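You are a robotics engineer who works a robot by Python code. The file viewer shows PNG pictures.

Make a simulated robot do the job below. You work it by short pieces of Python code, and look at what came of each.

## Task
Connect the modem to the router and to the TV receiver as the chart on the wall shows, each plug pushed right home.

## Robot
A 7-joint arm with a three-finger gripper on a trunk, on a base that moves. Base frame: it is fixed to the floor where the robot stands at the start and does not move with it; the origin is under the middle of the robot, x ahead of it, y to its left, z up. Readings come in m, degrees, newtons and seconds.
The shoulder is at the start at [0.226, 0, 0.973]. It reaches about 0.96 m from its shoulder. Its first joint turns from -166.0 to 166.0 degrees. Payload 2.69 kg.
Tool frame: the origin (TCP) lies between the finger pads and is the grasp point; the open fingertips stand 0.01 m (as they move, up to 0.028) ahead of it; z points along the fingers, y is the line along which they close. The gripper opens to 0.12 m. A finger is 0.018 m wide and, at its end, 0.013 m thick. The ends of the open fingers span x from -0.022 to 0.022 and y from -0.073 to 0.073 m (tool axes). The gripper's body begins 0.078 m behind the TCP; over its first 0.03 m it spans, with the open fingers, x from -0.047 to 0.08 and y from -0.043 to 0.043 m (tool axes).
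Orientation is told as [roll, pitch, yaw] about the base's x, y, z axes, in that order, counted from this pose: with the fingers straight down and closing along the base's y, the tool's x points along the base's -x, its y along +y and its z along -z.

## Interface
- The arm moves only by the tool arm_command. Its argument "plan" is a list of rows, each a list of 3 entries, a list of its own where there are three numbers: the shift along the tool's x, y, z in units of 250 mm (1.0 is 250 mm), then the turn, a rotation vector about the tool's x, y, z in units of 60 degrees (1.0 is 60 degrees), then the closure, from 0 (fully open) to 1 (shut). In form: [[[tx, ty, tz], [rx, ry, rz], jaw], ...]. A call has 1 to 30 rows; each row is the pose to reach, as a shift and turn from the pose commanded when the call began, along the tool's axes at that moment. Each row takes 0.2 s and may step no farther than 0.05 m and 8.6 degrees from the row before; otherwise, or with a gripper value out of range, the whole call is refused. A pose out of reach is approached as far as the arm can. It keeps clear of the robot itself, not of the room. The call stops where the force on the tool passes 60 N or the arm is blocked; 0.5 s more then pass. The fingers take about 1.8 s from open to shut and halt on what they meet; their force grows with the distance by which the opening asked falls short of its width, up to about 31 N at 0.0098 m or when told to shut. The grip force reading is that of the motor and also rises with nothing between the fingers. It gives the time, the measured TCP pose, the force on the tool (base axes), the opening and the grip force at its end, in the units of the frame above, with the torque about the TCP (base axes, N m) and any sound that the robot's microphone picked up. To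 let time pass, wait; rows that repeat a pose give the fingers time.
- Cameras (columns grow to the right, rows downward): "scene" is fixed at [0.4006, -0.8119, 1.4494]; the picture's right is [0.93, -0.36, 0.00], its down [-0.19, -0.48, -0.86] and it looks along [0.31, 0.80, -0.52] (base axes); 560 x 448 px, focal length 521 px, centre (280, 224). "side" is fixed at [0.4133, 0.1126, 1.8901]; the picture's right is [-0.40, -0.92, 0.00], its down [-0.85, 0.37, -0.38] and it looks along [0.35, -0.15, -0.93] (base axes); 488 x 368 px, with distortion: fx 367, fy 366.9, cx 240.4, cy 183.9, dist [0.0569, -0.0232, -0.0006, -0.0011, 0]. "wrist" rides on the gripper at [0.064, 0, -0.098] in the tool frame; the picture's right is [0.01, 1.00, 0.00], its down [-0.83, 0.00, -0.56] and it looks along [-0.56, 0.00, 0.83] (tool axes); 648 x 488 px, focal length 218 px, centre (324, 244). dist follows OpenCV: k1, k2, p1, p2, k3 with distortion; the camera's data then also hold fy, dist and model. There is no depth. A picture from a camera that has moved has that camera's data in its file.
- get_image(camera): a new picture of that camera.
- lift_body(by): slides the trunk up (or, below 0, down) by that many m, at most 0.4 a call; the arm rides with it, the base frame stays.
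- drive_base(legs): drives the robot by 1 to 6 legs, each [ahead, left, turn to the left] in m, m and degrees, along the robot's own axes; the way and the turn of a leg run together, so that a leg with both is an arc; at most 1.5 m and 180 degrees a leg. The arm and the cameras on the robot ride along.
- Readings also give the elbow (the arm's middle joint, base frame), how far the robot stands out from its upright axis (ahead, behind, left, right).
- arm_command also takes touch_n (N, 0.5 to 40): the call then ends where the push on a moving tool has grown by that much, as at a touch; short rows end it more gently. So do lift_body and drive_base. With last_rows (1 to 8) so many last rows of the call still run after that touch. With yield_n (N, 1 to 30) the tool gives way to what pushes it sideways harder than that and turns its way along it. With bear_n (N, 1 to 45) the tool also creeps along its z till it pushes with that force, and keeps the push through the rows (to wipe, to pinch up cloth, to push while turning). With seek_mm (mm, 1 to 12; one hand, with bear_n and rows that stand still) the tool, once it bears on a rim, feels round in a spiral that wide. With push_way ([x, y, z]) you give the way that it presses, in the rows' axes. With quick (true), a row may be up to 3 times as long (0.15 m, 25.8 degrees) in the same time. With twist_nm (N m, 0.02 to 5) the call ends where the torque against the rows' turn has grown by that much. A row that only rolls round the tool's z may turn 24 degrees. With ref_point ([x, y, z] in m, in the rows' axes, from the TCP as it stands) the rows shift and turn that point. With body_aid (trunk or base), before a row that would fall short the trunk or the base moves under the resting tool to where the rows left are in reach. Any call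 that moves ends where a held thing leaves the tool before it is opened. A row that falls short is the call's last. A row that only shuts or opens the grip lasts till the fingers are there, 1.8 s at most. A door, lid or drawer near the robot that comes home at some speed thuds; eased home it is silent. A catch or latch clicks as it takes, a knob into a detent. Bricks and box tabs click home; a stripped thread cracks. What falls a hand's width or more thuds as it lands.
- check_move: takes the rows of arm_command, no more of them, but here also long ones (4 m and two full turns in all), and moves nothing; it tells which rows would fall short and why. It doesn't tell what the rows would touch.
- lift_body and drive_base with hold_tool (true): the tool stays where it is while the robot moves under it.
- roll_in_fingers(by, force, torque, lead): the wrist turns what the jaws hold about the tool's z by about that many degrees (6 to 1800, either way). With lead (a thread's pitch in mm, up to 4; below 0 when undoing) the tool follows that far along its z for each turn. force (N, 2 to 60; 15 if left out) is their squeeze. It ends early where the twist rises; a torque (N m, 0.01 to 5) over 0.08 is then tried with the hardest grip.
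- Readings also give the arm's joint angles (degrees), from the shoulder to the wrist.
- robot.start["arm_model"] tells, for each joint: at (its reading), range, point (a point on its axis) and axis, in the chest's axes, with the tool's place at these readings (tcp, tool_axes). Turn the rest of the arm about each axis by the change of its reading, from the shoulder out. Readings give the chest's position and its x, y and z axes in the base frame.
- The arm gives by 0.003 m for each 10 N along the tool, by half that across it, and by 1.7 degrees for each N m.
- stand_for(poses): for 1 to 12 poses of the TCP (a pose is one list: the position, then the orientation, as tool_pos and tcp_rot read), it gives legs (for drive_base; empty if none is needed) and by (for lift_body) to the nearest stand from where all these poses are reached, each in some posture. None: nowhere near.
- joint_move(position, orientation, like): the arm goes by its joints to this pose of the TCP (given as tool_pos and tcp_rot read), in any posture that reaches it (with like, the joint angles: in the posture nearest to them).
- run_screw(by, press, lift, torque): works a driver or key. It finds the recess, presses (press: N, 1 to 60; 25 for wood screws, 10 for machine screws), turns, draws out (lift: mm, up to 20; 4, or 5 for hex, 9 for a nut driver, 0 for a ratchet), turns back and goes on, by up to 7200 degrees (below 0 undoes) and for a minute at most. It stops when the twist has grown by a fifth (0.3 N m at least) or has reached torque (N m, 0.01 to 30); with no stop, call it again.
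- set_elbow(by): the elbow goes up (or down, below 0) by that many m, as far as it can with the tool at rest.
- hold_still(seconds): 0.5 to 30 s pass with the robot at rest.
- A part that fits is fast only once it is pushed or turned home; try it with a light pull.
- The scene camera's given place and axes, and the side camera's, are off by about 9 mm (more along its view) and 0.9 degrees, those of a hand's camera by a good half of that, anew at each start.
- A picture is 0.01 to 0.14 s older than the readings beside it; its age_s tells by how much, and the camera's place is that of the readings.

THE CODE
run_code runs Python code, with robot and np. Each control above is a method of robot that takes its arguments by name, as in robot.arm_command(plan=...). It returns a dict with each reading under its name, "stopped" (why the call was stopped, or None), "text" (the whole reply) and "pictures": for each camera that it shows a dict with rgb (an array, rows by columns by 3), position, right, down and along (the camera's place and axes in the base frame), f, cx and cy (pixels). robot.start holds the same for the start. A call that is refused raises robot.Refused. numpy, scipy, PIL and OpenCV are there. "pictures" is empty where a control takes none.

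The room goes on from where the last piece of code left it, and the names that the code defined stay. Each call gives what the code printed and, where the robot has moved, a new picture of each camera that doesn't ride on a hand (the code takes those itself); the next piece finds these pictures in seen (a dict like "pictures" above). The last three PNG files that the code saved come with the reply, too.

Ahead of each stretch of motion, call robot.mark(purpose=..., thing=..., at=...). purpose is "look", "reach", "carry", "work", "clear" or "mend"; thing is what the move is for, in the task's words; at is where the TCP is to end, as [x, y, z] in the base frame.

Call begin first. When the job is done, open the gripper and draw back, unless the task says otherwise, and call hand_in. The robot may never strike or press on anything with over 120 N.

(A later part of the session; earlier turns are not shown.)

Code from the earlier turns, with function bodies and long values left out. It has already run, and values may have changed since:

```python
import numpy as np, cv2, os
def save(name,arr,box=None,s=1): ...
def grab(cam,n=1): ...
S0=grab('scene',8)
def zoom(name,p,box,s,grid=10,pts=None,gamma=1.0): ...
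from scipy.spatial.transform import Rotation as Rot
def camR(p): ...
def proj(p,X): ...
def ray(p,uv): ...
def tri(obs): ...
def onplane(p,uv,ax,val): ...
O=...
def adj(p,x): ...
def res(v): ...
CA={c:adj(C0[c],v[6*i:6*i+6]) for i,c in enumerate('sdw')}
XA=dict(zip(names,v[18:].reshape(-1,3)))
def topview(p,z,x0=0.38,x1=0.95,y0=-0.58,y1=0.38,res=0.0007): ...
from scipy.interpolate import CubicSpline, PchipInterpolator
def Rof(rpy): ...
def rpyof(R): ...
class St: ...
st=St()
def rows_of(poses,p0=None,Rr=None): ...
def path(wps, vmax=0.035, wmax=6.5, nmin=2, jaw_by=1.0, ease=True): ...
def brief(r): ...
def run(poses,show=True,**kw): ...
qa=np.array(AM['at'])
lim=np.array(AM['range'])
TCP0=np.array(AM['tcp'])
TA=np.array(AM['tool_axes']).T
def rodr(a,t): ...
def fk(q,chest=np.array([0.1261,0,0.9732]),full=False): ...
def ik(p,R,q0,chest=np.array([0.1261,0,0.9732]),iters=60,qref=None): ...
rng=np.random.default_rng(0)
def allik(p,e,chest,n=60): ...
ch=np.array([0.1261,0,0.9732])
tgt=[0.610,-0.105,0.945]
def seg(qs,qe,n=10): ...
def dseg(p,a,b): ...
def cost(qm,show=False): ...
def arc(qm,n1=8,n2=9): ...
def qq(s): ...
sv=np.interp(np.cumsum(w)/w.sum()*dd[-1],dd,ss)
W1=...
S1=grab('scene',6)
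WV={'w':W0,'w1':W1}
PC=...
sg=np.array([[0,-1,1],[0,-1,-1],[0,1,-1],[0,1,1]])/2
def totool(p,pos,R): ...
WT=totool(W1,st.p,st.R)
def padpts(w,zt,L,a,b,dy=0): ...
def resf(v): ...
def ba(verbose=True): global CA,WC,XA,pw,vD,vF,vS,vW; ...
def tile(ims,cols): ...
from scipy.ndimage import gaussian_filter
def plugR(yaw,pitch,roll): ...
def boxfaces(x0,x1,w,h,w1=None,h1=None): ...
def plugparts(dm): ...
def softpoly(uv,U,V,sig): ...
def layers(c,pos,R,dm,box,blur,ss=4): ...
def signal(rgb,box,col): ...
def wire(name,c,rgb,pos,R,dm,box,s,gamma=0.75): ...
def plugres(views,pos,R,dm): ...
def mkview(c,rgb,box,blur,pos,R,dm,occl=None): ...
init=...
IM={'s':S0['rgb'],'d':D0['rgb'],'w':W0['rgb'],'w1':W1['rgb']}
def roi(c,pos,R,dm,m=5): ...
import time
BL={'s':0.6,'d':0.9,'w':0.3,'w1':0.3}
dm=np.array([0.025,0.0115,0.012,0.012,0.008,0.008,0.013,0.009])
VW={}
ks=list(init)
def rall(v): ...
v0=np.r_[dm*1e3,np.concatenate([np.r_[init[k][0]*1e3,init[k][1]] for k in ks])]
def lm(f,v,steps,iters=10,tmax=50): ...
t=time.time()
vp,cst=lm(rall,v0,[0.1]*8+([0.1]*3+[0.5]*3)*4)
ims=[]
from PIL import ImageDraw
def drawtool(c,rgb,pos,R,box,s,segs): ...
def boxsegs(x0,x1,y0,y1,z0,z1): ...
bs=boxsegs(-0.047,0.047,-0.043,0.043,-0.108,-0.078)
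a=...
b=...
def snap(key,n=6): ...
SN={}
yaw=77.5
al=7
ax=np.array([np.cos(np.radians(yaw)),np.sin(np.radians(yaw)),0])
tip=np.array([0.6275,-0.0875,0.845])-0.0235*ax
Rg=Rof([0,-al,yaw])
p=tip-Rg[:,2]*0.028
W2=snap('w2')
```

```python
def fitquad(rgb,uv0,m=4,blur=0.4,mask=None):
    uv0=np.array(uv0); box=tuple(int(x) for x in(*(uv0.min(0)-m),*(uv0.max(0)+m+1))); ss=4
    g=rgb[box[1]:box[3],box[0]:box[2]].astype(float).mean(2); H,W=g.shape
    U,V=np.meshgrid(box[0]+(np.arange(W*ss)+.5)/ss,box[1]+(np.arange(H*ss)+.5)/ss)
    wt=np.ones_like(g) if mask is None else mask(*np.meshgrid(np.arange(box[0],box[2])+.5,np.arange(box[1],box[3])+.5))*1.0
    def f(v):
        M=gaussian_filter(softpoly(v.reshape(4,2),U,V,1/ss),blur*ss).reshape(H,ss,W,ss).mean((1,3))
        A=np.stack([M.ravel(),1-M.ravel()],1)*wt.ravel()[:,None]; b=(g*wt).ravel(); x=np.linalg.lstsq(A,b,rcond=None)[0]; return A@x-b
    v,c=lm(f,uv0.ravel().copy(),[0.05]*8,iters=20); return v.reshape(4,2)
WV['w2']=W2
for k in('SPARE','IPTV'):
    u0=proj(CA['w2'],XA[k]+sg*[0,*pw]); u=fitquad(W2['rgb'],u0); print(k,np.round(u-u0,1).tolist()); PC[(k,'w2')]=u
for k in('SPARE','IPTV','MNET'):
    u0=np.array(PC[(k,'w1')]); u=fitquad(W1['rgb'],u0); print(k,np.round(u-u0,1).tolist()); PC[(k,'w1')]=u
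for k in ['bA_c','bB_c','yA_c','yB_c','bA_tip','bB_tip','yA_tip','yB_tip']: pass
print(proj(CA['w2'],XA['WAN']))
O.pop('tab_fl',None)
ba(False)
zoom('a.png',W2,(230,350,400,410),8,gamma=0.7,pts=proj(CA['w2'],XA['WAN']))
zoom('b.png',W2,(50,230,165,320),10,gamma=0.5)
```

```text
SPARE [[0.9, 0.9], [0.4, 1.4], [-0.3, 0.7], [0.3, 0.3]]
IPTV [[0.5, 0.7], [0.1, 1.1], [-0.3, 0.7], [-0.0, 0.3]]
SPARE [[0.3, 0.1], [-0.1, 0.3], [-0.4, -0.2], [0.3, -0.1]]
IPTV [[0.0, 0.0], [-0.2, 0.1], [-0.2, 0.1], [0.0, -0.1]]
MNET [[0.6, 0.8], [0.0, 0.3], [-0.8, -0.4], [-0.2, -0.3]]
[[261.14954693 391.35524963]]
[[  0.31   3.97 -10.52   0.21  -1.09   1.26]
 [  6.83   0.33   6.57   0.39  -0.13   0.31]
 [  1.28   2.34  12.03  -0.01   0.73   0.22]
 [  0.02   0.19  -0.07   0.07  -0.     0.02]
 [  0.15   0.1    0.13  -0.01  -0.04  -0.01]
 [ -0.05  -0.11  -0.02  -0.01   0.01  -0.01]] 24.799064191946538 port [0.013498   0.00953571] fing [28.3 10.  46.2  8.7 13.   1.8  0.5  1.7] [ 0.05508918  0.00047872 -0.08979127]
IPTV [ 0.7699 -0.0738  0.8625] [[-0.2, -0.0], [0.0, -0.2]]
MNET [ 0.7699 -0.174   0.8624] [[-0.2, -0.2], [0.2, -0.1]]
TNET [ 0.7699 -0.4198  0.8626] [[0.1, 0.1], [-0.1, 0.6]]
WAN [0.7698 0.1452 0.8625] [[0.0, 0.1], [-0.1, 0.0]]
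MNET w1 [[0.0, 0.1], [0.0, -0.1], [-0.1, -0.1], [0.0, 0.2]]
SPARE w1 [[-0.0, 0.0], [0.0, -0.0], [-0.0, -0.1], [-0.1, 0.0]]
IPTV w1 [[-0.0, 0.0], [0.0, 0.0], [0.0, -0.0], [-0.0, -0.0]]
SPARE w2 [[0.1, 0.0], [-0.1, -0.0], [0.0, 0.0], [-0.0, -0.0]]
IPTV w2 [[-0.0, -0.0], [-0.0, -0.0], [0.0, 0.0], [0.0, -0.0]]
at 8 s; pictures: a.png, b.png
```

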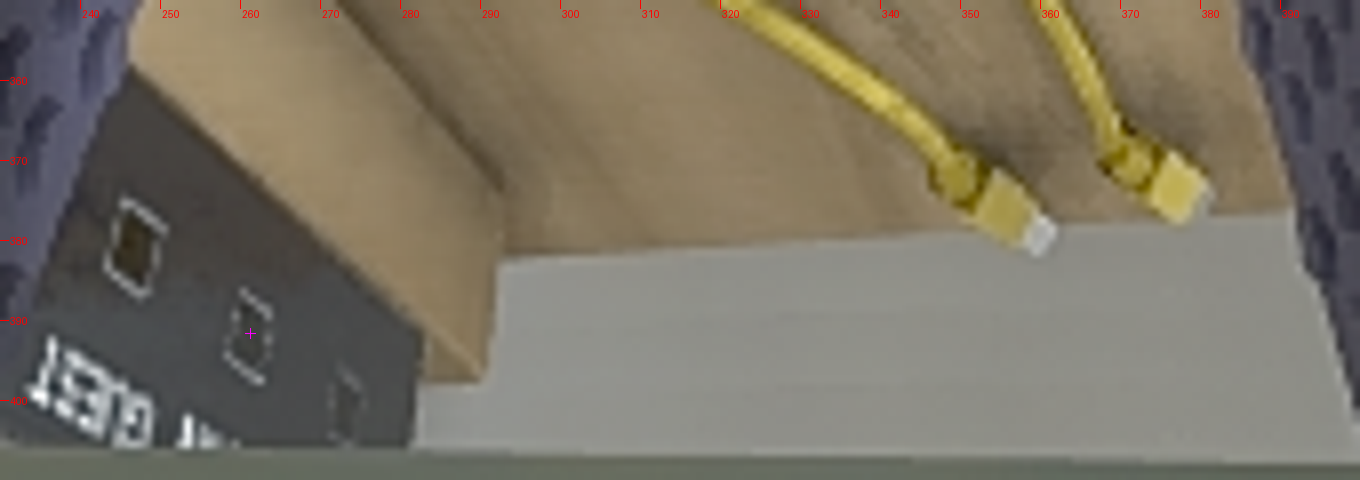

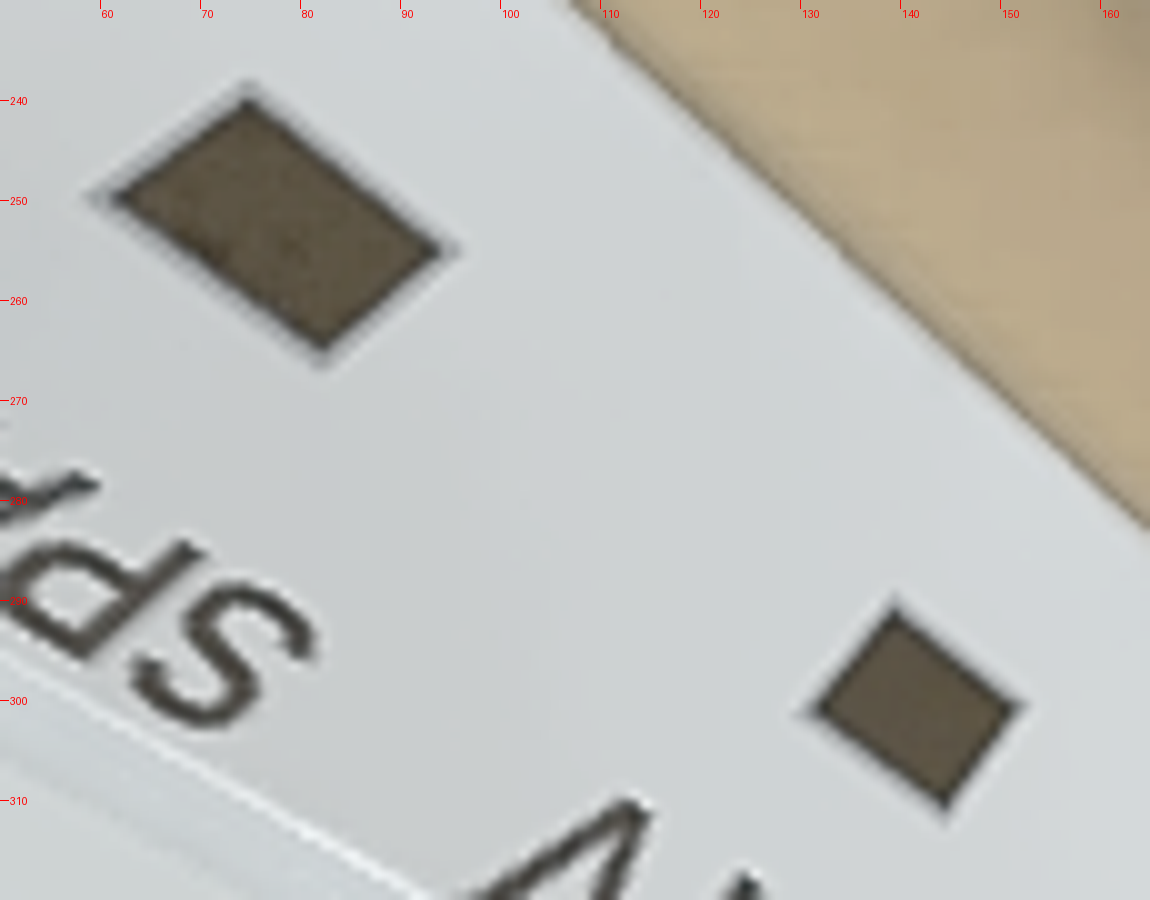

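```python
def plugres2(views,pos,R,dm):
    r=[]
    for c,sig,box,blur,wt in views:
        L=layers(c,pos,R,dm,box,blur); A=np.stack([l.ravel() for l in L],1)*wt.ravel()[:,None]; b=(sig*wt).ravel()
        x=np.linalg.solve(A.T@A+0.02*np.eye(A.shape[1]),A.T@b); r.append((A@x-b)/8)
    return np.concatenate(r)
dm=vp[:8]/1e3; pos=vp[8:11]/1e3; e=vp[11:14]
V=[mkview(CA[cn],IM[cn],roi(CA[cn],pos,plugR(*e),dm),BL[cn],pos,plugR(*e),dm) for cn in('s','w1','w2')]
f=lambda v: plugres(V,v[8:11]/1e3,plugR(*v[11:14]),v[:8]/1e3)
vb,cst=lm(f,np.r_[dm*1e3,pos*1e3,e],[0.1]*11+[0.5]*3,iters=15); print(np.round(vb,1),cst)
ims=[]
for cn in('s','w1','w2'):
    c=CA[cn]; u=proj(c,vb[8:11]/1e3+plugR(*vb[11:14])@[-0.01,0,0])[0].astype(int); h={'s':14,'w1':28,'w2':35}[cn]
    ims.append(wire(None,c,IM[cn],vb[8:11]/1e3,plugR(*vb[11:14]),vb[:8]/1e3,(u[0]-h//2,u[1]-h,u[0]+h//2+1,u[1]+h),490/h))
tile(ims,3).save('a.png')
# table height: the cable's resting stretch, crossed from scene and wrist views
def cablepts(rgb,rows,x0,x1):
    out=[]
    for y in rows:
        a=rgb[y,x0:x1].astype(float); s=np.clip(a[:,2]-a[:,0],0,None); out.append(((s*(np.arange(x0,x1)+.5)).sum()/s.sum(),y+.5))
    return np.array(out)
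A=cablepts(W1['rgb'],range(2,146,4),310,340); B=cablepts(S0['rgb'],range(318,440,8),230,265); B2=cablepts(W2['rgb'],range(2,165,4),325,365)
from scipy.spatial import cKDTree
for uv in B[:12]:
    zs=np.linspace(0.78,0.83,101); Ps=np.array([onplane(CA['s'],uv,2,z) for z in zs]); q=proj(CA['w1'],Ps)
    d=q[:,0]-np.interp(q[:,1],A[:,1],A[:,0]); i=np.argmin(abs(d)); print(np.round(Ps[i],4),round(d[i],1),np.round(q[i]))
```

```text
[ 27.1  11.9  10.7  12.9   8.3  12.7  20.3   8.7 627.5 -87.5 805.   76.4  10.8 -15.1] 2555.164895254252
[ 0.6167 -0.1145  0.791 ] -0.0 [317. 153.]
[ 0.6038 -0.1411  0.798 ] 0.0 [325. 122.]
[ 0.5961 -0.1647  0.802 ] -0.0 [328.  90.]
[ 0.5921 -0.1854  0.803 ] 0.0 [329.  59.]
[ 0.5898 -0.2032  0.8015] -0.0 [328.  29.]
[ 0.5866 -0.2257  0.8055] 0.0 [326. -17.]
[ 0.5811 -0.255   0.818 ] -0.1 [ 326. -104.]
[ 0.5761 -0.2827  0.83  ] -0.4 [ 326. -228.]
[ 0.5741 -0.2988  0.83  ] -2.6 [ 324. -307.]
[ 0.5719 -0.3144  0.83  ] -4.8 [ 321. -399.]
[ 0.569  -0.3291  0.83  ] -5.0 [ 321. -507.]
[ 0.5656 -0.3432  0.83  ] -3.1 [ 323. -637.]
at 8 s; pictures: a.png
```

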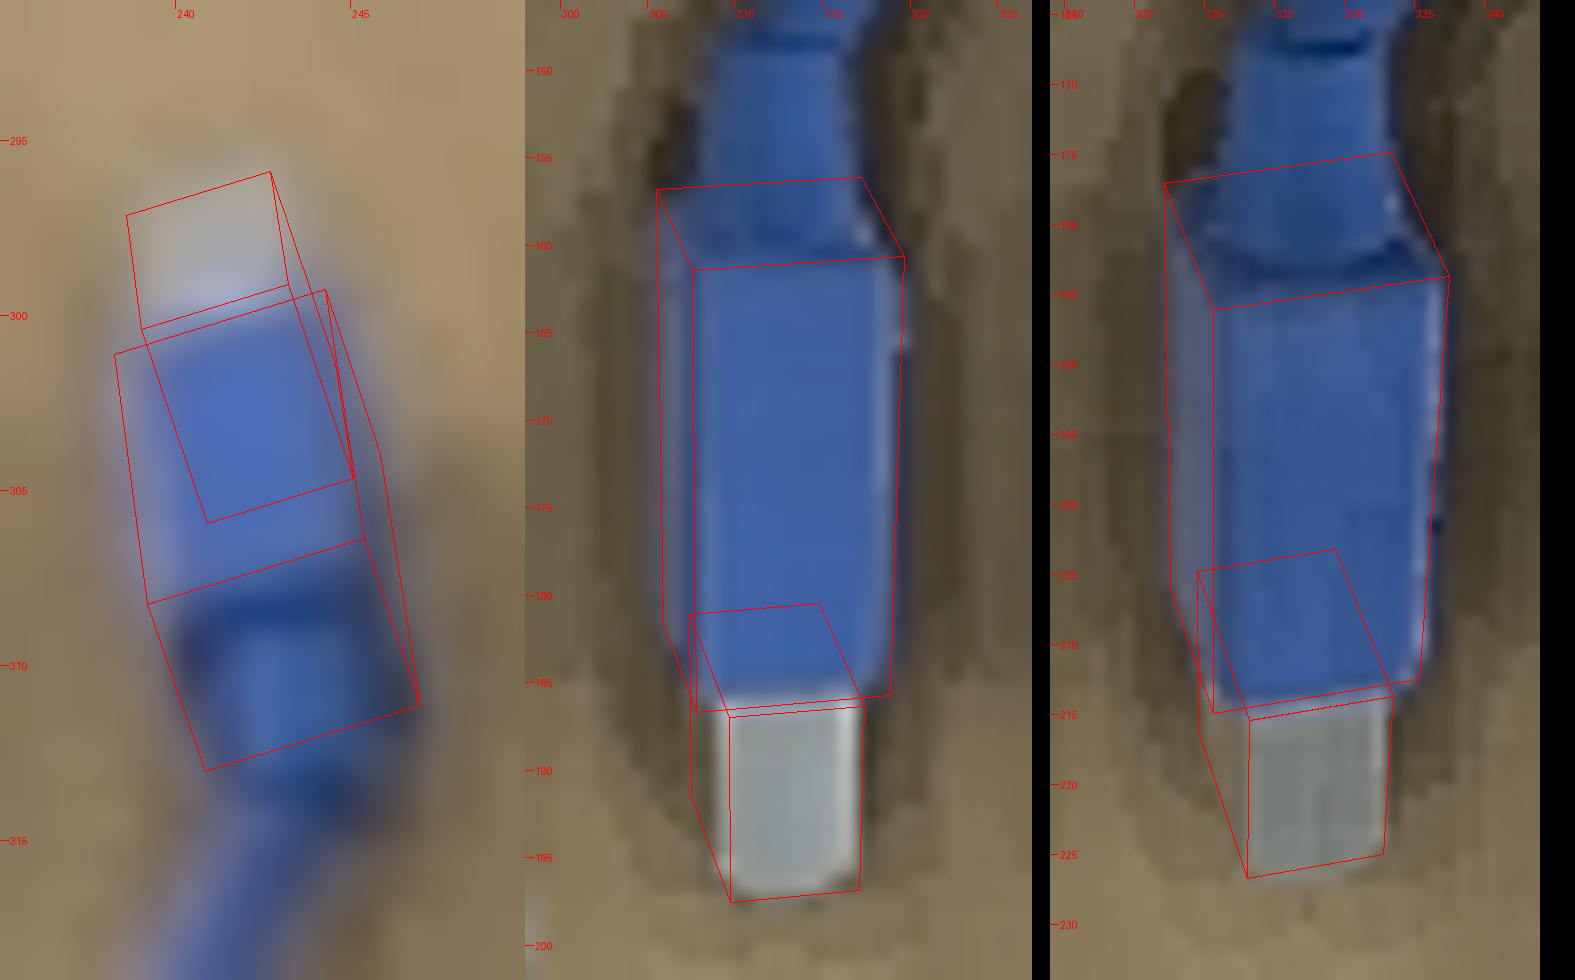

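```python
def rect(cn,z,xs,ys):
    Y,X=np.meshgrid(ys,xs); uv=proj(CA[cn],np.stack([X.ravel(),Y.ravel(),np.full(X.size,z)],1)).astype(np.float32)-0.5
    return cv2.remap(IM[cn].astype(np.float32),uv[:,0].reshape(X.shape),uv[:,1].reshape(X.shape),cv2.INTER_CUBIC)
# front edge of the table and foot of the shelf
for cn,ys in(('w',np.arange(0.05,0.25,0.002)),('w1',np.arange(-0.18,-0.02,0.002)),('w2',np.arange(-0.15,-0.02,0.002)),('s',np.arange(-0.1,0.25,0.002)),('d',np.arange(-0.3,-0.1,0.002))):
    out=[]
    for z in(0.795,0.80,0.805):
        xs=np.arange(0.42,0.46,0.0002); a=rect(cn,z,xs,ys); s=np.log(a[...,0]/a[...,2]).mean(1); g=np.gradient(gaussian_filter(s,4)); out.append(round(xs[np.argmax(g)],4))
    print(cn,out)
def hp(a): 
    g=np.log(a.mean(2)); return gaussian_filter(g,1.5)-gaussian_filter(g,8)
for c1,c2,xs,ys in(('w1','w2',np.arange(0.66,0.74,0.001),np.arange(-0.16,-0.06,0.001)),('w1','s',np.arange(0.65,0.73,0.001),np.arange(-0.18,-0.06,0.001)),('w2','s',np.arange(0.65,0.73,0.001),np.arange(-0.16,-0.08,0.001)),('w','s',np.arange(0.46,0.58,0.001),np.arange(0.12,0.28,0.001))):
    zs=np.arange(0.785,0.815,0.001); cc=[np.corrcoef(hp(rect(c1,z,xs,ys))[8:-8,8:-8].ravel(),hp(rect(c2,z,xs,ys))[8:-8,8:-8].ravel())[0,1] for z in zs]
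    print(c1,c2,round(zs[np.argmax(cc)],4),round(max(cc),2))
for n,o in dict(tip=[(313,197),(328,226.5),(240.9,296.3)],front=[(313,185.7),(328.3,213.8),(241.6,299.8)],rear=[(313.3,161),(328.6,184.5),(242.4,308)],boot=[(312.7,148.7),(327.5,167.6),(243.2,312.7)]).items():
    print(n,*tri([(CA[c],u) for c,u in zip(('w1','w2','s'),o)]))
```

```text
w [np.float64(0.4342), np.float64(0.4326), np.float64(0.4308)]
code29:9: RuntimeWarning: invalid value encountered in log
  xs=np.arange(0.42,0.46,0.0002); a=rect(cn,z,xs,ys); s=np.log(a[...,0]/a[...,2]).mean(1); g=np.gradient(gaussian_filter(s,4)); out.append(round(xs[np.argmax(g)],4))
w1 [np.float64(0.4332), np.float64(0.4362), np.float64(0.44)]
code29:9: RuntimeWarning: invalid value encountered in divide
  xs=np.arange(0.42,0.46,0.0002); a=rect(cn,z,xs,ys); s=np.log(a[...,0]/a[...,2]).mean(1); g=np.gradient(gaussian_filter(s,4)); out.append(round(xs[np.argmax(g)],4))
w2 [np.float64(0.42), np.float64(0.42), np.float64(0.42)]
s [np.float64(0.437), np.float64(0.4366), np.float64(0.4364)]
d [np.float64(0.4414), np.float64(0.4412), np.float64(0.441)]
code29:12: RuntimeWarning: invalid value encountered in log
  g=np.log(a.mean(2)); return gaussian_filter(g,1.5)-gaussian_filter(g,8)
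w1 w2 0.807 0.78
w1 s 0.798 0.91
w2 s 0.797 0.93
w s 0.798 0.96
tip [ 0.62925664 -0.07437763  0.80987105] [array([0.1, 0.1]), array([-0.3, -0.4]), array([-0.1, -0.1])]
front [ 0.62630635 -0.08751371  0.81214452] [array([ 0.1, -0. ]), array([-0.5, -0. ]), array([-0.1, -0. ])]
rear [ 0.62056806 -0.1116657   0.81314435] [array([0.1, 0.1]), array([ 0.1, -0.2]), array([ 0.1, -0. ])]
boot [ 0.61885381 -0.12243693  0.81103214] [array([ 0.2, -0. ]), array([0.4, 0.1]), array([0.2, 0. ])]
at 8 s; pictures: none, as the robot has not moved
```

```python
ZT=0.7977
def grasp_pose(sh,yaw,al,s=23.7e-3,h0=0.0010,lean=0):
    ax=np.array([np.cos(np.radians(yaw)),np.sin(np.radians(yaw)),0])
    tip=np.array([sh[0],sh[1],0])-s*ax; tip[2]=ZT+h0+0.022*abs(np.sin(np.radians(al)))+0.02*abs(np.sin(np.radians(lean)))
    e=(lean,-al,yaw); return tip-Rof(e)[:,2]*0.0283,e
p,e=grasp_pose((0.6277,-0.0879),76.5,11); print(p,e)
robot.mark(purpose='reach',thing='blue cable, first plug',at=p.tolist())
ps=path([(p+[0,0,0.018],e,0.79),(p,e,0.79)],vmax=0.012)
r=run(ps+[(p,Rof(e),1.0)]*2)
W3=snap('w3'); S3=grab('scene',6)
zoom('b.png',W3,(285,150,385,270),10,gamma=0.7)
zoom('c.png',S3,(205,270,275,335),12,gamma=0.7)
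```

```text
[ 0.62090676 -0.11619586  0.83067785] (0, -11, 76.5)
clock: 10.8
tool_pos: [0.6205, -0.1169, 0.8312]
tcp_rot: [0.2, -11.0, 76.5]
ft_force: [-0.1, 0.1, 0.9]
mean force: [-0.78, 0.01, 0.53]
moment: [-0.04, 0.04, -0.03]
grip_width: 0.0125
grip_force: 31.0
joint angles: [-38.8, 104.9, 84.5, 119.0, 78.4, 97.6, 23.2]
elbow: [0.5186, 0.1888, 1.0695]
joints allow a turn about the tool's z of: [150.0, -200.0]
trunk travel left (down, up): [-0.55, 0.063]
robot x, y, heading: [-0.004, 0.0006, 0.1]
stands out: [0.664, 0.306, 0.306, 0.306]
chest position: [0.126, -0.0002, 0.9729]
chest axes: [[1.0, 0.0, 0.0001], [0.0, 1.0, 0.0], [-0.0001, 0.0, 1.0]]
cmd [ 0.6209 -0.1162  0.8307] [ -0.  -11.   76.5]
tool by camera [ 0.62   -0.1179  0.8304] [  0.14 -10.99  76.26]
at 11 s; pictures: scene, side, b.png, c.png
```

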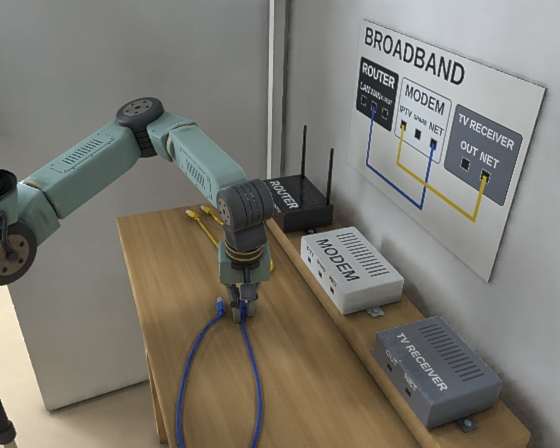

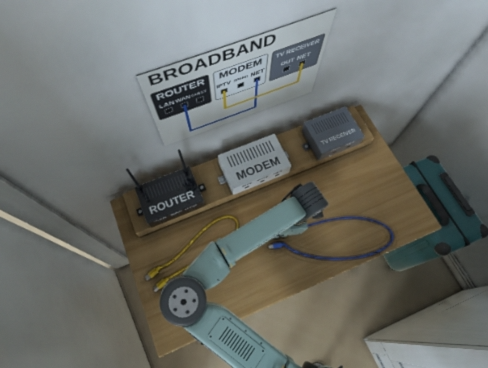

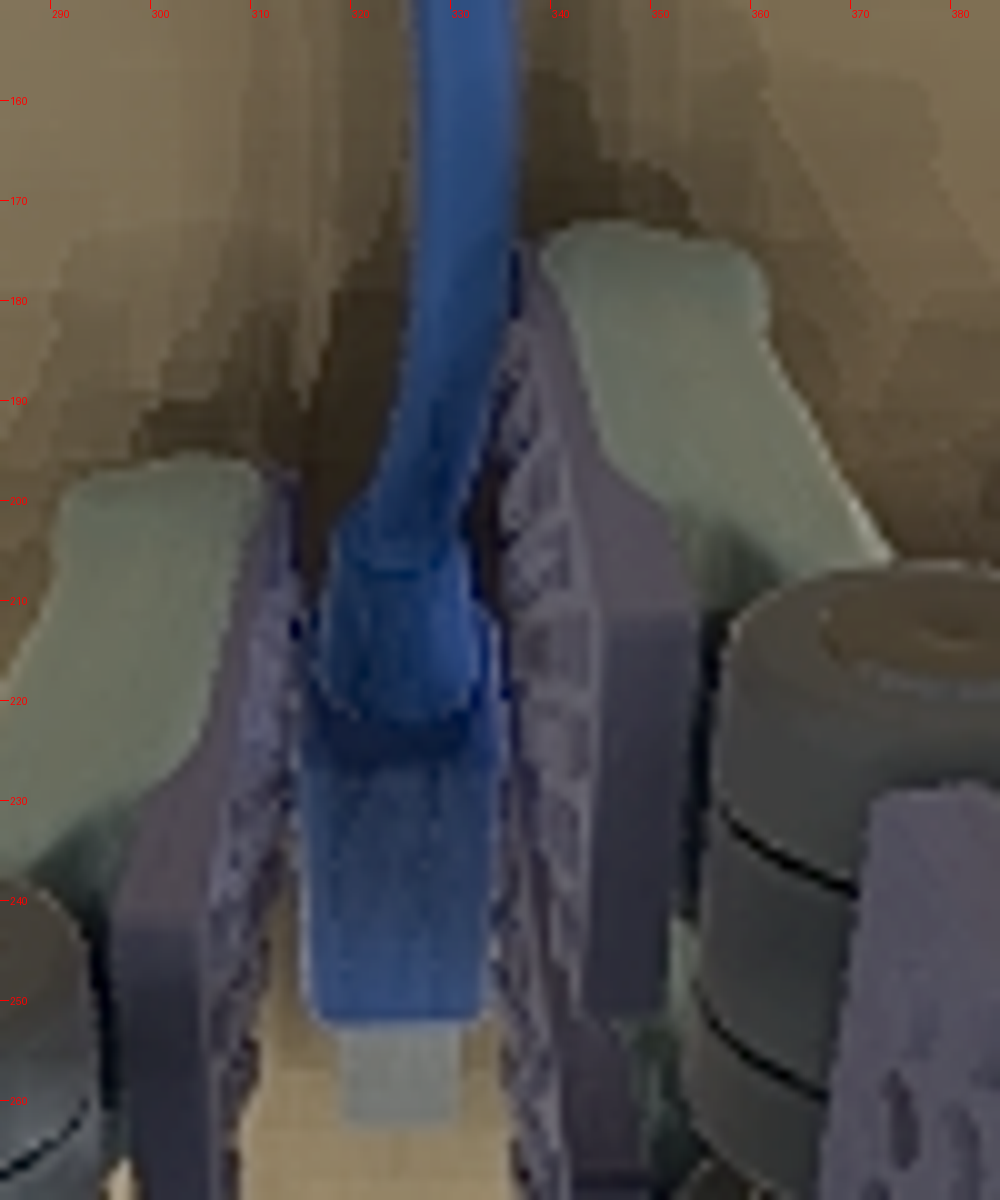

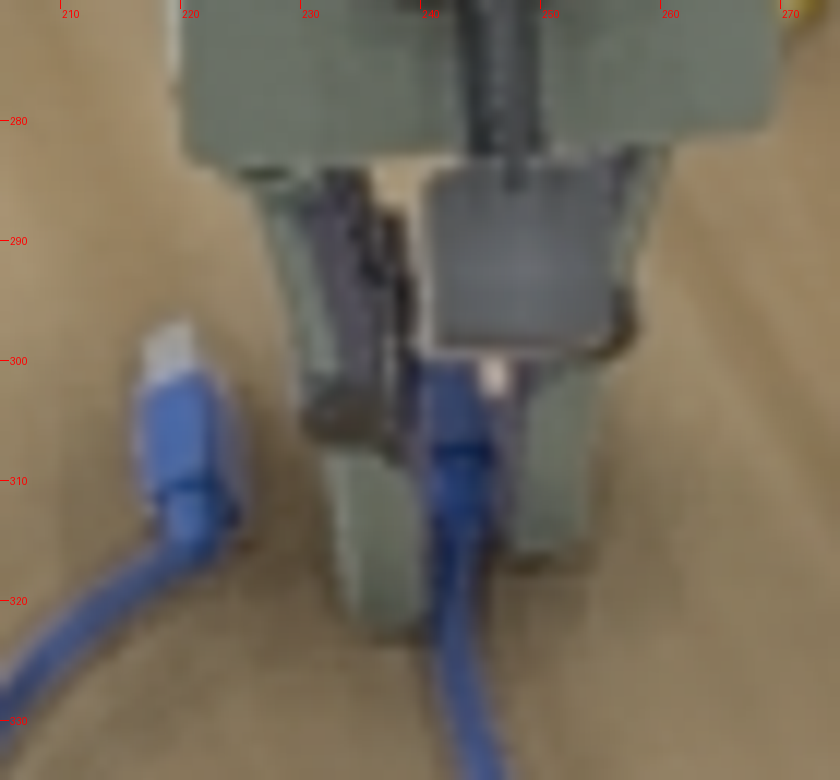

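```python
c=CA['w3']; pt,Rt=W3['tool']
for n,uv,z in(('tip',(325,262.7),0.8100),('front',(324.7,252.3),0.8117),('rear',(325,226.5),0.8125),('boot',(325,207.2),0.811),('nL',(319.2,257),.81),('nR',(330.9,257),.81),('bL',(315.3,240),.812),('bR',(334.5,240),.812)):
    X=onplane(c,uv,2,z); print(n,np.round(X,4),np.round(Rt.T@(X-pt)*1e3,1))
dm=np.array([0.0255,0.012,0.014,0.0135,0.008,0.0117,0.012,0.0095])
CA['s3']=CA['s'];IM['s3']=S3['rgb'];BL['s3']=0.6
posA=np.array([0.5865,-0.078,0.806]); eA=[79,2,-24]
for cn in('s','s3'):
    V=[mkview(CA[cn],IM[cn],roi(CA[cn],posA,plugR(*eA),dm),BL[cn],posA,plugR(*eA),dm)]
    f=lambda v: plugres(V,np.r_[v[:2]/1e3,0.8065],plugR(v[2],2,v[3]),dm)
    print(cn,lm(f,np.r_[posA[:2]*1e3,79,-24],[.1,.1,.5,.5]))
```

```text
tip [ 0.6302 -0.075   0.81  ] [-39.3   0.2  28.5]
front [ 0.6275 -0.0871  0.8117] [-27.5  -0.   24.4]
rear [ 0.6221 -0.1089  0.8125] [-5.6  0.1 19.4]
boot [ 0.6192 -0.1208  0.811 ] [ 6.7  0.  18.5]
nL [ 0.6327 -0.0817  0.81  ] [-33.5  -3.7  27.3]
nR [ 0.625  -0.0799  0.81  ] [-33.5   4.1  27.3]
bL [ 0.6305 -0.0994  0.812 ] [-16.5  -5.8  22. ]
bR [ 0.6191 -0.0967  0.812 ] [-16.4   5.9  22. ]
s (array([587.53909627, -80.29412408,  75.00613073, -21.09114901]), np.float64(368.3416828224031))
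s3 (array([587.50186675, -79.91167022,  75.04642393, -18.58146833]), np.float64(229.98429008986875))
at 11 s; pictures: none, as the robot has not moved
```

```python
def held(tip_t,ar,roll=0,yawt=0):
    # plug axes in the tool frame
    a=np.radians(ar); Rp=np.array([[-np.cos(a),0,np.sin(a)],[0,1,0],[-np.sin(a),0,-np.cos(a)]]).T
    return np.array(tip_t),Rp@plugR(yawt,0,roll)
H=held([-0.0380,0.0002,0.0340],13.5)
def toolfor(tipw,e,H):
    R=plugR(*e)@H[1].T; return np.array(tipw)-R@H[0],R
def plugpose(H,p=None,R=None):
    p=st.p if p is None else p; R=st.R if R is None else R
    e=Rot.from_matrix(R@H[1]).as_euler('xyz',degrees=True); return p+R@H[0],e[::-1]
def ppath(H,wps,jaw=1.0,vmax=0.03,wmax=6.0):
    # waypoints of the plug: (tip, (yaw,pitch,roll))
    t0,e0=plugpose(H); A=np.array([np.r_[t0,e0]]+[np.r_[w[0],w[1]] for w in wps])
    d=[max(np.linalg.norm(A[i+1,:3]-A[i,:3])/vmax,np.linalg.norm(A[i+1,3:]-A[i,3:])/wmax,1e-3) for i in range(len(wps))]
    t=np.r_[0,np.cumsum(d)]; f=PchipInterpolator(t,A); n=max(2,int(np.ceil(t[-1]))+(2 if t[-1]>2 else 0))
    while True:
        w=np.ones(n)
        if n>=4: w[0]=w[-1]=0.35; w[1]=w[-2]=0.75
        ps=[(*toolfor(x[:3],x[3:],H),jaw) for x in f(np.cumsum(w)/w.sum()*t[-1])]
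        al_=[(st.p,st.R,0)]+ps
        if all(np.linalg.norm(al_[i+1][0]-al_[i][0])<0.047 and Rot.from_matrix(al_[i][1].T@al_[i+1][1]).magnitude()<np.radians(8.3) for i in range(n)): return ps
        n+=1
def sim(ps,every=2):
    q=np.array(st.last['joint angles'],float)
    for i,(p,R,j) in enumerate(ps):
        q,ok=ik(p,R,q,ch); pts=fk(q,ch,True)[2]
        if i%every==0 or i==len(ps)-1: print(i,ok,np.round(q),'elbow',np.round(pts[3],2),'wrist',np.round(pts[5],3))
print(plugpose(H))
port=XA['MNET']
ps=ppath(H,[((0.640,-0.080,0.845),(72,0,-8)),((0.700,-0.135,0.875),(35,0,-48)),((port[0]-0.022,port[1],port[2]),(0,0,-88))])
print(len(ps)); sim(ps); print(robot.check_move(plan=rows_of(ps))['text'])
```

```text
(array([ 0.63093471, -0.07356974,  0.80455326]), array([76.5,  2.5,  0. ]))
22
0 True [-39. 106.  84. 120.  79.  98.  23.] elbow [0.52 0.19 1.08] wrist [ 0.603 -0.162  1.071]
2 True [-41. 109.  79. 124.  83.  96.  24.] elbow [0.51 0.19 1.1 ] wrist [ 0.568 -0.162  1.097]
4 True [-44. 108.  76. 130.  90.  92.  26.] elbow [0.49 0.21 1.09] wrist [ 0.537 -0.146  1.099]
6 True [-49. 105.  74. 136.  98.  86.  31.] elbow [0.48 0.24 1.08] wrist [ 0.516 -0.122  1.092]
8 True [-54. 100.  73. 140. 105.  78.  38.] elbow [0.46 0.27 1.05] wrist [ 0.506 -0.091  1.078]
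10 True [-60.  94.  74. 143. 112.  69.  47.] elbow [0.43 0.29 1.01] wrist [ 0.507 -0.055  1.057]
12 True [-66.  86.  77. 143. 115.  57.  59.] elbow [0.4  0.32 0.95] wrist [ 0.517 -0.019  1.029]
14 True [-71.  79.  81. 140. 111.  44.  75.] elbow [0.37 0.33 0.91] wrist [0.538 0.015 0.996]
16 True [-74.  75.  86. 134.  95.  32.  98.] elbow [0.35 0.33 0.88] wrist [0.568 0.044 0.959]
18 True [-74.  65.  87. 126.  73.  34. 128.] elbow [0.35 0.3  0.82] wrist [0.605 0.066 0.918]
20 True [-71.  54.  83. 118.  61.  43. 145.] elbow [0.35 0.27 0.77] wrist [0.641 0.078 0.879]
21 True [-70.  52.  82. 116.  58.  45. 147.] elbow [0.36 0.26 0.76] wrist [0.648 0.079 0.871]
every row is in reach
at 11 s; pictures: scene, side
```

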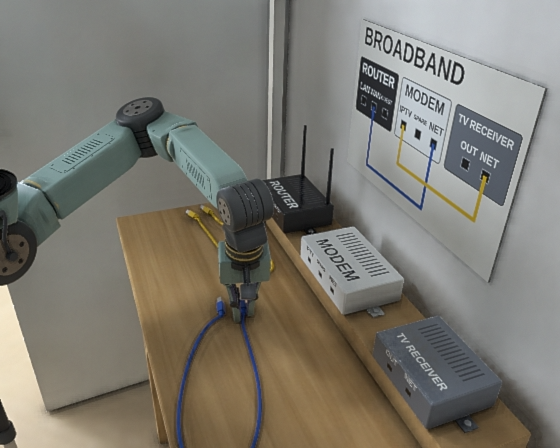

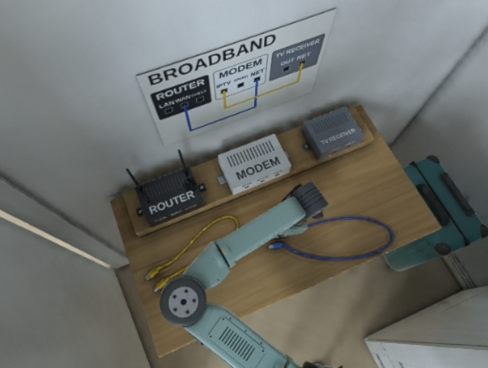

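```python
def family(p,R,n=120,chest=None):
    chest=ch if chest is None else chest
    out=[]
    for i in range(n):
        q,ok=ik(p,R,rng.uniform(lim[:,0],lim[:,1])*0.95,chest,iters=40)
        if ok: out.append((q,fk(q,chest,True)[2][3]))
    return out
pf,Rf=toolfor((port[0]-0.0,port[1],port[2]),(0,0,-88),H)
F=family(pf,Rf,250)
for s in(1,-1):
    last=-1
    for q,el in sorted([x for x in F if x[0][5]*s>0 and x[0][2]>0],key=lambda x:x[1][2]):
        if el[2]>0.8 and el[2]-last>0.015: print(np.round(q),np.round(el,3)); last=el[2]
    print()
```

```text
[-68.  64.  88. 112.  42.  38. 160.] [0.38  0.288 0.817]
[-68.  73.  94. 112.  26.  33. 172.] [0.387 0.305 0.864]
[ -67.   81.   99.  112.    6.   30. -172.] [0.397 0.313 0.913]
[ -66.   84.  101.  112.   -1.   30. -166.] [0.401 0.314 0.929]
[ -66.   87.  103.  112.   -8.   31. -161.] [0.405 0.313 0.946]
[ -64.   93.  107.  112.  -21.   32. -149.] [0.413 0.309 0.981]
[ -60.  102.  115.  112.  -41.   37. -134.] [0.429 0.293 1.036]
[ -58.  107.  119.  112.  -48.   41. -129.] [0.436 0.281 1.06 ]
[ -46.  121.  136.  112.  -69.   56. -116.] [0.466 0.215 1.138]

[ -68.   61.   86.  112. -133.  -40.  -24.] [0.377 0.28  0.8  ]
[ -68.   69.   91.  112. -147.  -35.  -14.] [0.384 0.299 0.844]
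[ -68.   74.   94.  112. -156.  -33.   -6.] [0.388 0.306 0.869]
[ -68.   77.   96.  112. -163.  -31.   -1.] [0.392 0.31  0.886]
[-65.  90. 106. 112. 164. -31.  26.] [0.41  0.312 0.967]
[-63.  95. 109. 112. 153. -33.  35.] [0.417 0.306 0.996]
[-60. 104. 116. 112. 136. -39.  48.] [0.432 0.289 1.044]
[-55. 111. 123. 112. 124. -45.  56.] [0.445 0.265 1.085]
[-47. 121. 135. 112. 111. -56.  64.] [0.465 0.218 1.135]
[-43. 124. 140. 112. 107. -60.  65.] [0.472 0.197 1.15 ]
at 11 s; pictures: none, as the robot has not moved
```

```python
qn=np.array(st.last['joint angles'],float)
pl,Rl=toolfor((0.640,-0.078,0.865),(72,0,-6),H); ql,ok=ik(pl,Rl,qn,ch); print(ok,np.round(ql))
pf,Rf=toolfor((port[0]-0.05,port[1],port[2]+0.02),(0,0,-85),H)
for q0 in([-57,108,120,112,128,-42,53],[-50,118,130,112,115,-52,62]):
    qf,ok=ik(pf,Rf,q0,ch); print(ok,np.round(qf))
    for s in np.linspace(0,1,9):
        q=ql+(qf-ql)*s; p,R,pts,_=fk(q,ch,True); t,e=plugpose(H,p,R); print('  ',np.round(t,3),np.round(e),np.round(pts[3],2),np.round(pts[5],2))
    ps=[(*fk(ql+(qf-ql)*s,ch),1.0) for s in np.linspace(0,1,24)]
    sim(ps,4)
```

```text
True [-40. 110.  78. 120.  78. 100.  25.]
True [-64. 114. 117. 123. 127. -38.  55.]
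   [ 0.64  -0.078  0.865] [72. -0. -6.] [0.51 0.19 1.1 ] [ 0.58 -0.16  1.12]
   [ 0.685 -0.11   0.832] [ 68.   8. -15.] [0.5 0.2 1.1] [ 0.6  -0.14  1.09]
   [ 0.73  -0.136  0.815] [ 61.  14. -25.] [0.49 0.22 1.1 ] [ 0.62 -0.12  1.06]
   [ 0.767 -0.158  0.81 ] [ 52.  17. -37.] [0.47 0.23 1.1 ] [ 0.63 -0.09  1.03]
   [ 0.791 -0.174  0.815] [ 41.  18. -48.] [0.46 0.24 1.1 ] [ 0.63 -0.06  1.01]
   [ 0.8   -0.185  0.828] [ 30.  15. -59.] [0.45 0.25 1.1 ] [ 0.64 -0.03  0.98]
   [ 0.79  -0.189  0.844] [ 19.  11. -69.] [0.43 0.27 1.1 ] [0.64 0.01 0.95]
   [ 0.763 -0.186  0.863] [  9.   6. -77.] [0.42 0.28 1.1 ] [0.63 0.04 0.93]
   [ 0.72  -0.174  0.882] [ -0.  -0. -85.] [0.4  0.29 1.1 ] [0.62 0.08 0.9 ]
0 True [-40. 110.  78. 120.  78. 100.  25.] elbow [0.51 0.19 1.1 ] wrist [ 0.584 -0.165  1.117]
4 True [-43. 101.  80. 121.  92.  85.  31.] elbow [0.51 0.21 1.05] wrist [ 0.607 -0.135  1.078]
8 True [-47.  92.  81. 121. 104.  70.  39.] elbow [0.5  0.24 0.99] wrist [ 0.624 -0.098  1.039]
12 True [-52.  84.  82. 122. 110.  55.  53.] elbow [0.47 0.26 0.94] wrist [ 0.635 -0.055  1.001]
16 True [-59.  76.  84. 122. 104.  40.  76.] elbow [0.44 0.28 0.89] wrist [ 0.637 -0.009  0.964]
20 True [-67.  66.  83. 122.  80.  36. 114.] elbow [0.39 0.29 0.83] wrist [0.631 0.041 0.929]
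23 True [-73.  53.  80. 123.  64.  47. 138.] elbow [0.35 0.27 0.76] wrist [0.62  0.078 0.905]
True [-57. 124. 127. 123. 114. -48.  64.]
   [ 0.64  -0.078  0.865] [72. -0. -6.] [0.51 0.19 1.1 ] [ 0.58 -0.16  1.12]
   [ 0.679 -0.116  0.828] [ 66.   8. -14.] [0.5  0.2  1.11] [ 0.6  -0.15  1.09]
   [ 0.718 -0.149  0.804] [ 58.  14. -23.] [0.49 0.2  1.12] [ 0.61 -0.13  1.05]
   [ 0.751 -0.175  0.794] [ 49.  18. -34.] [0.48 0.21 1.12] [ 0.62 -0.1   1.02]
   [ 0.773 -0.194  0.796] [ 38.  18. -45.] [0.47 0.22 1.13] [ 0.63 -0.07  1.  ]
   [ 0.782 -0.204  0.807] [ 27.  16. -56.] [0.46 0.23 1.14] [ 0.64 -0.04  0.97]
   [ 0.775 -0.205  0.827] [ 16.  12. -67.] [0.45 0.23 1.14] [ 0.64 -0.    0.95]
   [ 0.754 -0.195  0.852] [  7.   6. -76.] [0.43 0.24 1.15] [0.63 0.04 0.92]
   [ 0.72  -0.174  0.882] [  0.  -0. -85.] [0.42 0.24 1.16] [0.62 0.08 0.9 ]
0 True [-40. 110.  78. 120.  78. 100.  25.] elbow [0.51 0.19 1.1 ] wrist [ 0.584 -0.165  1.117]
4 True [-41. 101.  80. 121.  91.  86.  32.] elbow [0.51 0.21 1.05] wrist [ 0.605 -0.143  1.073]
8 True [-45.  92.  82. 121. 102.  71.  42.] elbow [0.51 0.23 0.99] wrist [ 0.622 -0.111  1.031]
12 True [-50.  83.  83. 122. 108.  56.  57.] elbow [0.48 0.25 0.93] wrist [ 0.633 -0.069  0.991]
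16 True [-58.  75.  84. 122. 101.  42.  80.] elbow [0.44 0.28 0.88] wrist [ 0.636 -0.02   0.955]
20 True [-66.  64.  83. 122.  80.  39. 115.] elbow [0.39 0.28 0.82] wrist [0.631 0.035 0.924]
23 True [-72.  52.  80. 123.  65.  48. 138.] elbow [0.35 0.26 0.76] wrist [0.62  0.078 0.905]
at 11 s; pictures: none, as the robot has not moved
```

```python
def sim_q(ps,q,sub=4,W=None):
    q=np.array(q,float); out=[]; p0,Rr=fk(q,ch)
    for p,R,j in ps:
        rv=Rot.from_matrix(Rr.T@R).as_rotvec()
        for s in np.arange(1,sub+1)/sub: q,ok=ik(p0+(p-p0)*s,Rr@Rot.from_rotvec(rv*s).as_matrix(),q,ch)
        p0,Rr=p,R; out.append((q,ok))
    return out
arc0=[(*fk(qq(s),ch),0) for s in sv]; arc0[-1]=(np.array(tgt),Rof([0,0,79]),0)
o=sim_q(arc0,qa); print(np.round(o[-1][0],1),st.log[0]['joint angles'], 'max j6',max(x[0][5] for x in o))
o=sim_q([(*W2['cmd'],0)],st.log[0]['joint angles'],12); print(np.round(o[-1][0],1),st.log[1]['joint angles'])
o=sim_q([(*W3['cmd'],0)],st.log[1]['joint angles'],12); print(np.round(o[-1][0],1),st.log[2]['joint angles'])
```

```text
[-39.8  94.4  59.9 114.5  72.2 115.   21.2] [-46.3, 107.1, 67.8, 114.3, 64.5, 102.0, 26.7] max j6 115.0
[-41.4 105.8  78.5 117.2  73.7  99.   25. ] [-41.6, 105.9, 78.4, 117.3, 73.7, 99.0, 25.1]
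[-38.8 104.8  84.6 119.1  78.7  97.5  23. ] [-38.8, 104.9, 84.5, 119.0, 78.4, 97.6, 23.2]
at 11 s; pictures: none, as the robot has not moved
```

```python
def swivel(q,dz,chest=None,marg=3):
    chest=ch if chest is None else chest
    q=np.array(q,float); p,R,pts,axs=fk(q,chest,True); zt=pts[3][2]+dz
    for it in range(200):
        pp,RR,pts,axs=fk(q,chest,True)
        if (zt-pts[3][2])*np.sign(dz)<=0.001: break
        J=np.vstack([np.cross(axs,pp-pts).T,axs.T]); n=np.linalg.svd(J)[2][-1]
        g=np.cross(axs[:3],pts[3]-pts[:3])[:,2]@n[:3]; n=n*np.sign(g*dz)
        qn_,ok=ik(p,R,q+2*n,chest)
        if not ok or (qn_<lim[:,0]+marg).any() or (qn_>lim[:,1]-marg).any(): break
        q=qn_
    return q
class Tmp:
    def __init__(s,p,R): s.a=(p,R)
    def __enter__(s): s.o=(st.p,st.R); st.p,st.R=s.a
    def __exit__(s,*a): st.p,st.R=s.o
pre=((port[0]-0.022,port[1],port[2]),(0,0,-88))
M=((0.690,-0.130,0.875),(48,8,-35))
ps1=ppath(H,[((0.640,-0.080,0.845),(72,2,-6)),M]); o1=sim_q(ps1,qn,1); q=o1[-1][0]; print(np.round(q),np.round(fk(q,ch,True)[2][3],3))
qu=swivel(q,0.2); print(np.round(qu),np.round(fk(qu,ch,True)[2][3],3))
for yw in(20,28,36,44):
  for pt_ in(0,8,16):
    with Tmp(*ps1[-1][:2]): ps2=ppath(H,[((0.722,-0.160,0.872),(yw,pt_,-60)),pre])
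    o=sim_q(ps2,qu,2); Q=np.array([x[0] for x in o]); print(yw,pt_,all(x[1] for x in o),np.round(Q[-1]),np.round(fk(Q[-1],ch,True)[2][3],3),np.round(np.abs(np.diff(Q,axis=0)).max()))
```

```text
[-53.  97.  71. 135.  99.  78.  40.] [0.466 0.264 1.031]
[-60. 120.  79. 135.  90.  54.  38.] [0.411 0.248 1.161]
20 0 True [-71.  57.  85. 116.  54.  42. 151.] [0.358 0.274 0.777] 26.0
20 8 True [-70.  53.  83. 116.  57.  45. 148.] [0.356 0.263 0.762] 12.0
20 16 True [-70.  51.  81. 116.  60.  47. 146.] [0.355 0.254 0.75 ] 11.0
28 0 True [-63. 103. 115. 116. 137. -36.  49.] [0.417 0.3   1.041] 11.0
28 8 True [-58. 111. 122. 116. 124. -43.  58.] [0.432 0.275 1.085] 20.0
28 16 True [-70.  52.  82. 116.  58.  45. 147.] [0.356 0.26  0.758] 14.0
36 0 True [-66.  95. 109. 116. 154. -31.  35.] [0.402 0.316 0.991] 11.0
36 8 True [-64.  99. 112. 116. 145. -34.  43.] [0.41  0.308 1.018] 11.0
36 16 True [-62. 105. 117. 116. 133. -38.  52.] [0.421 0.294 1.053] 13.0
44 0 True [-67.  90. 106. 116. 164. -30.  27.] [0.395 0.32  0.966] 13.0
44 8 True [-67.  90. 106. 116. 164. -30.  27.] [0.395 0.32  0.966] 12.0
44 16 True [-66.  94. 108. 116. 156. -31.  34.] [0.401 0.317 0.986] 12.0
at 11 s; pictures: none, as the robot has not moved
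```

```python
pf,Rf=toolfor(*pre,H)
robot.mark(purpose='carry',thing='blue cable, plug to modem NET',at=pf.tolist())
r=run(ps1)
r=robot.set_elbow(by=0.125); st.last=r; print(r['text'])
W4=snap('w4'); S4=grab('scene',6)
save('a.png',W4['rgb'],s=2)
zoom('b.png',S4,(180,200,360,350),7,gamma=0.8)
```

```text
clock: 13.3
tool_pos: [0.6521, -0.1501, 0.9007]
tcp_rot: [-34.6, -3.1, 55.5]
ft_force: [-0.3, 0.9, -0.7]
moment: [0.04, 0.02, 0.0]
grip_width: 0.0122
grip_force: 31.0
joint angles: [-53.4, 97.5, 70.5, 134.7, 99.0, 77.6, 40.4]
elbow: [0.4661, 0.2652, 1.0293]
joints allow a turn about the tool's z of: [130.0, -220.0]
trunk travel left (down, up): [-0.55, 0.063]
robot x, y, heading: [-0.004, 0.0006, 0.1]
stands out: [0.682, 0.306, 0.332, 0.306]
chest position: [0.1261, -0.0003, 0.9729]
chest axes: [[1.0, 0.0, 0.0], [0.0, 1.0, 0.0001], [0.0, -0.0001, 1.0]]
cmd [ 0.6519 -0.1518  0.901 ] [-34.67  -3.1   55.71]
clock: 14.6
tool_pos: [0.6518, -0.1503, 0.9005]
tcp_rot: [-34.6, -3.1, 55.5]
ft_force: [-0.3, 0.5, -0.6]
moment: [0.04, -0.01, -0.02]
grip_width: 0.0122
grip_force: 30.8
joint angles: [-59.2, 117.1, 77.7, 134.8, 91.4, 57.0, 38.2]
elbow: [0.4165, 0.2552, 1.1416]
trunk travel left (down, up): [-0.55, 0.063]
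robot x, y, heading: [-0.004, 0.0006, 0.1]
stands out: [0.682, 0.306, 0.327, 0.306]
chest position: [0.1251, 0.0004, 0.9743]
chest axes: [[1.0, 0.0, 0.0002], [0.0, 1.0, 0.0001], [-0.0002, -0.0001, 1.0]]
tool by camera [ 0.6506 -0.1523  0.9   ] [-34.83  -3.09  55.52]
at 15 s; pictures: scene, side, a.png, b.png
```

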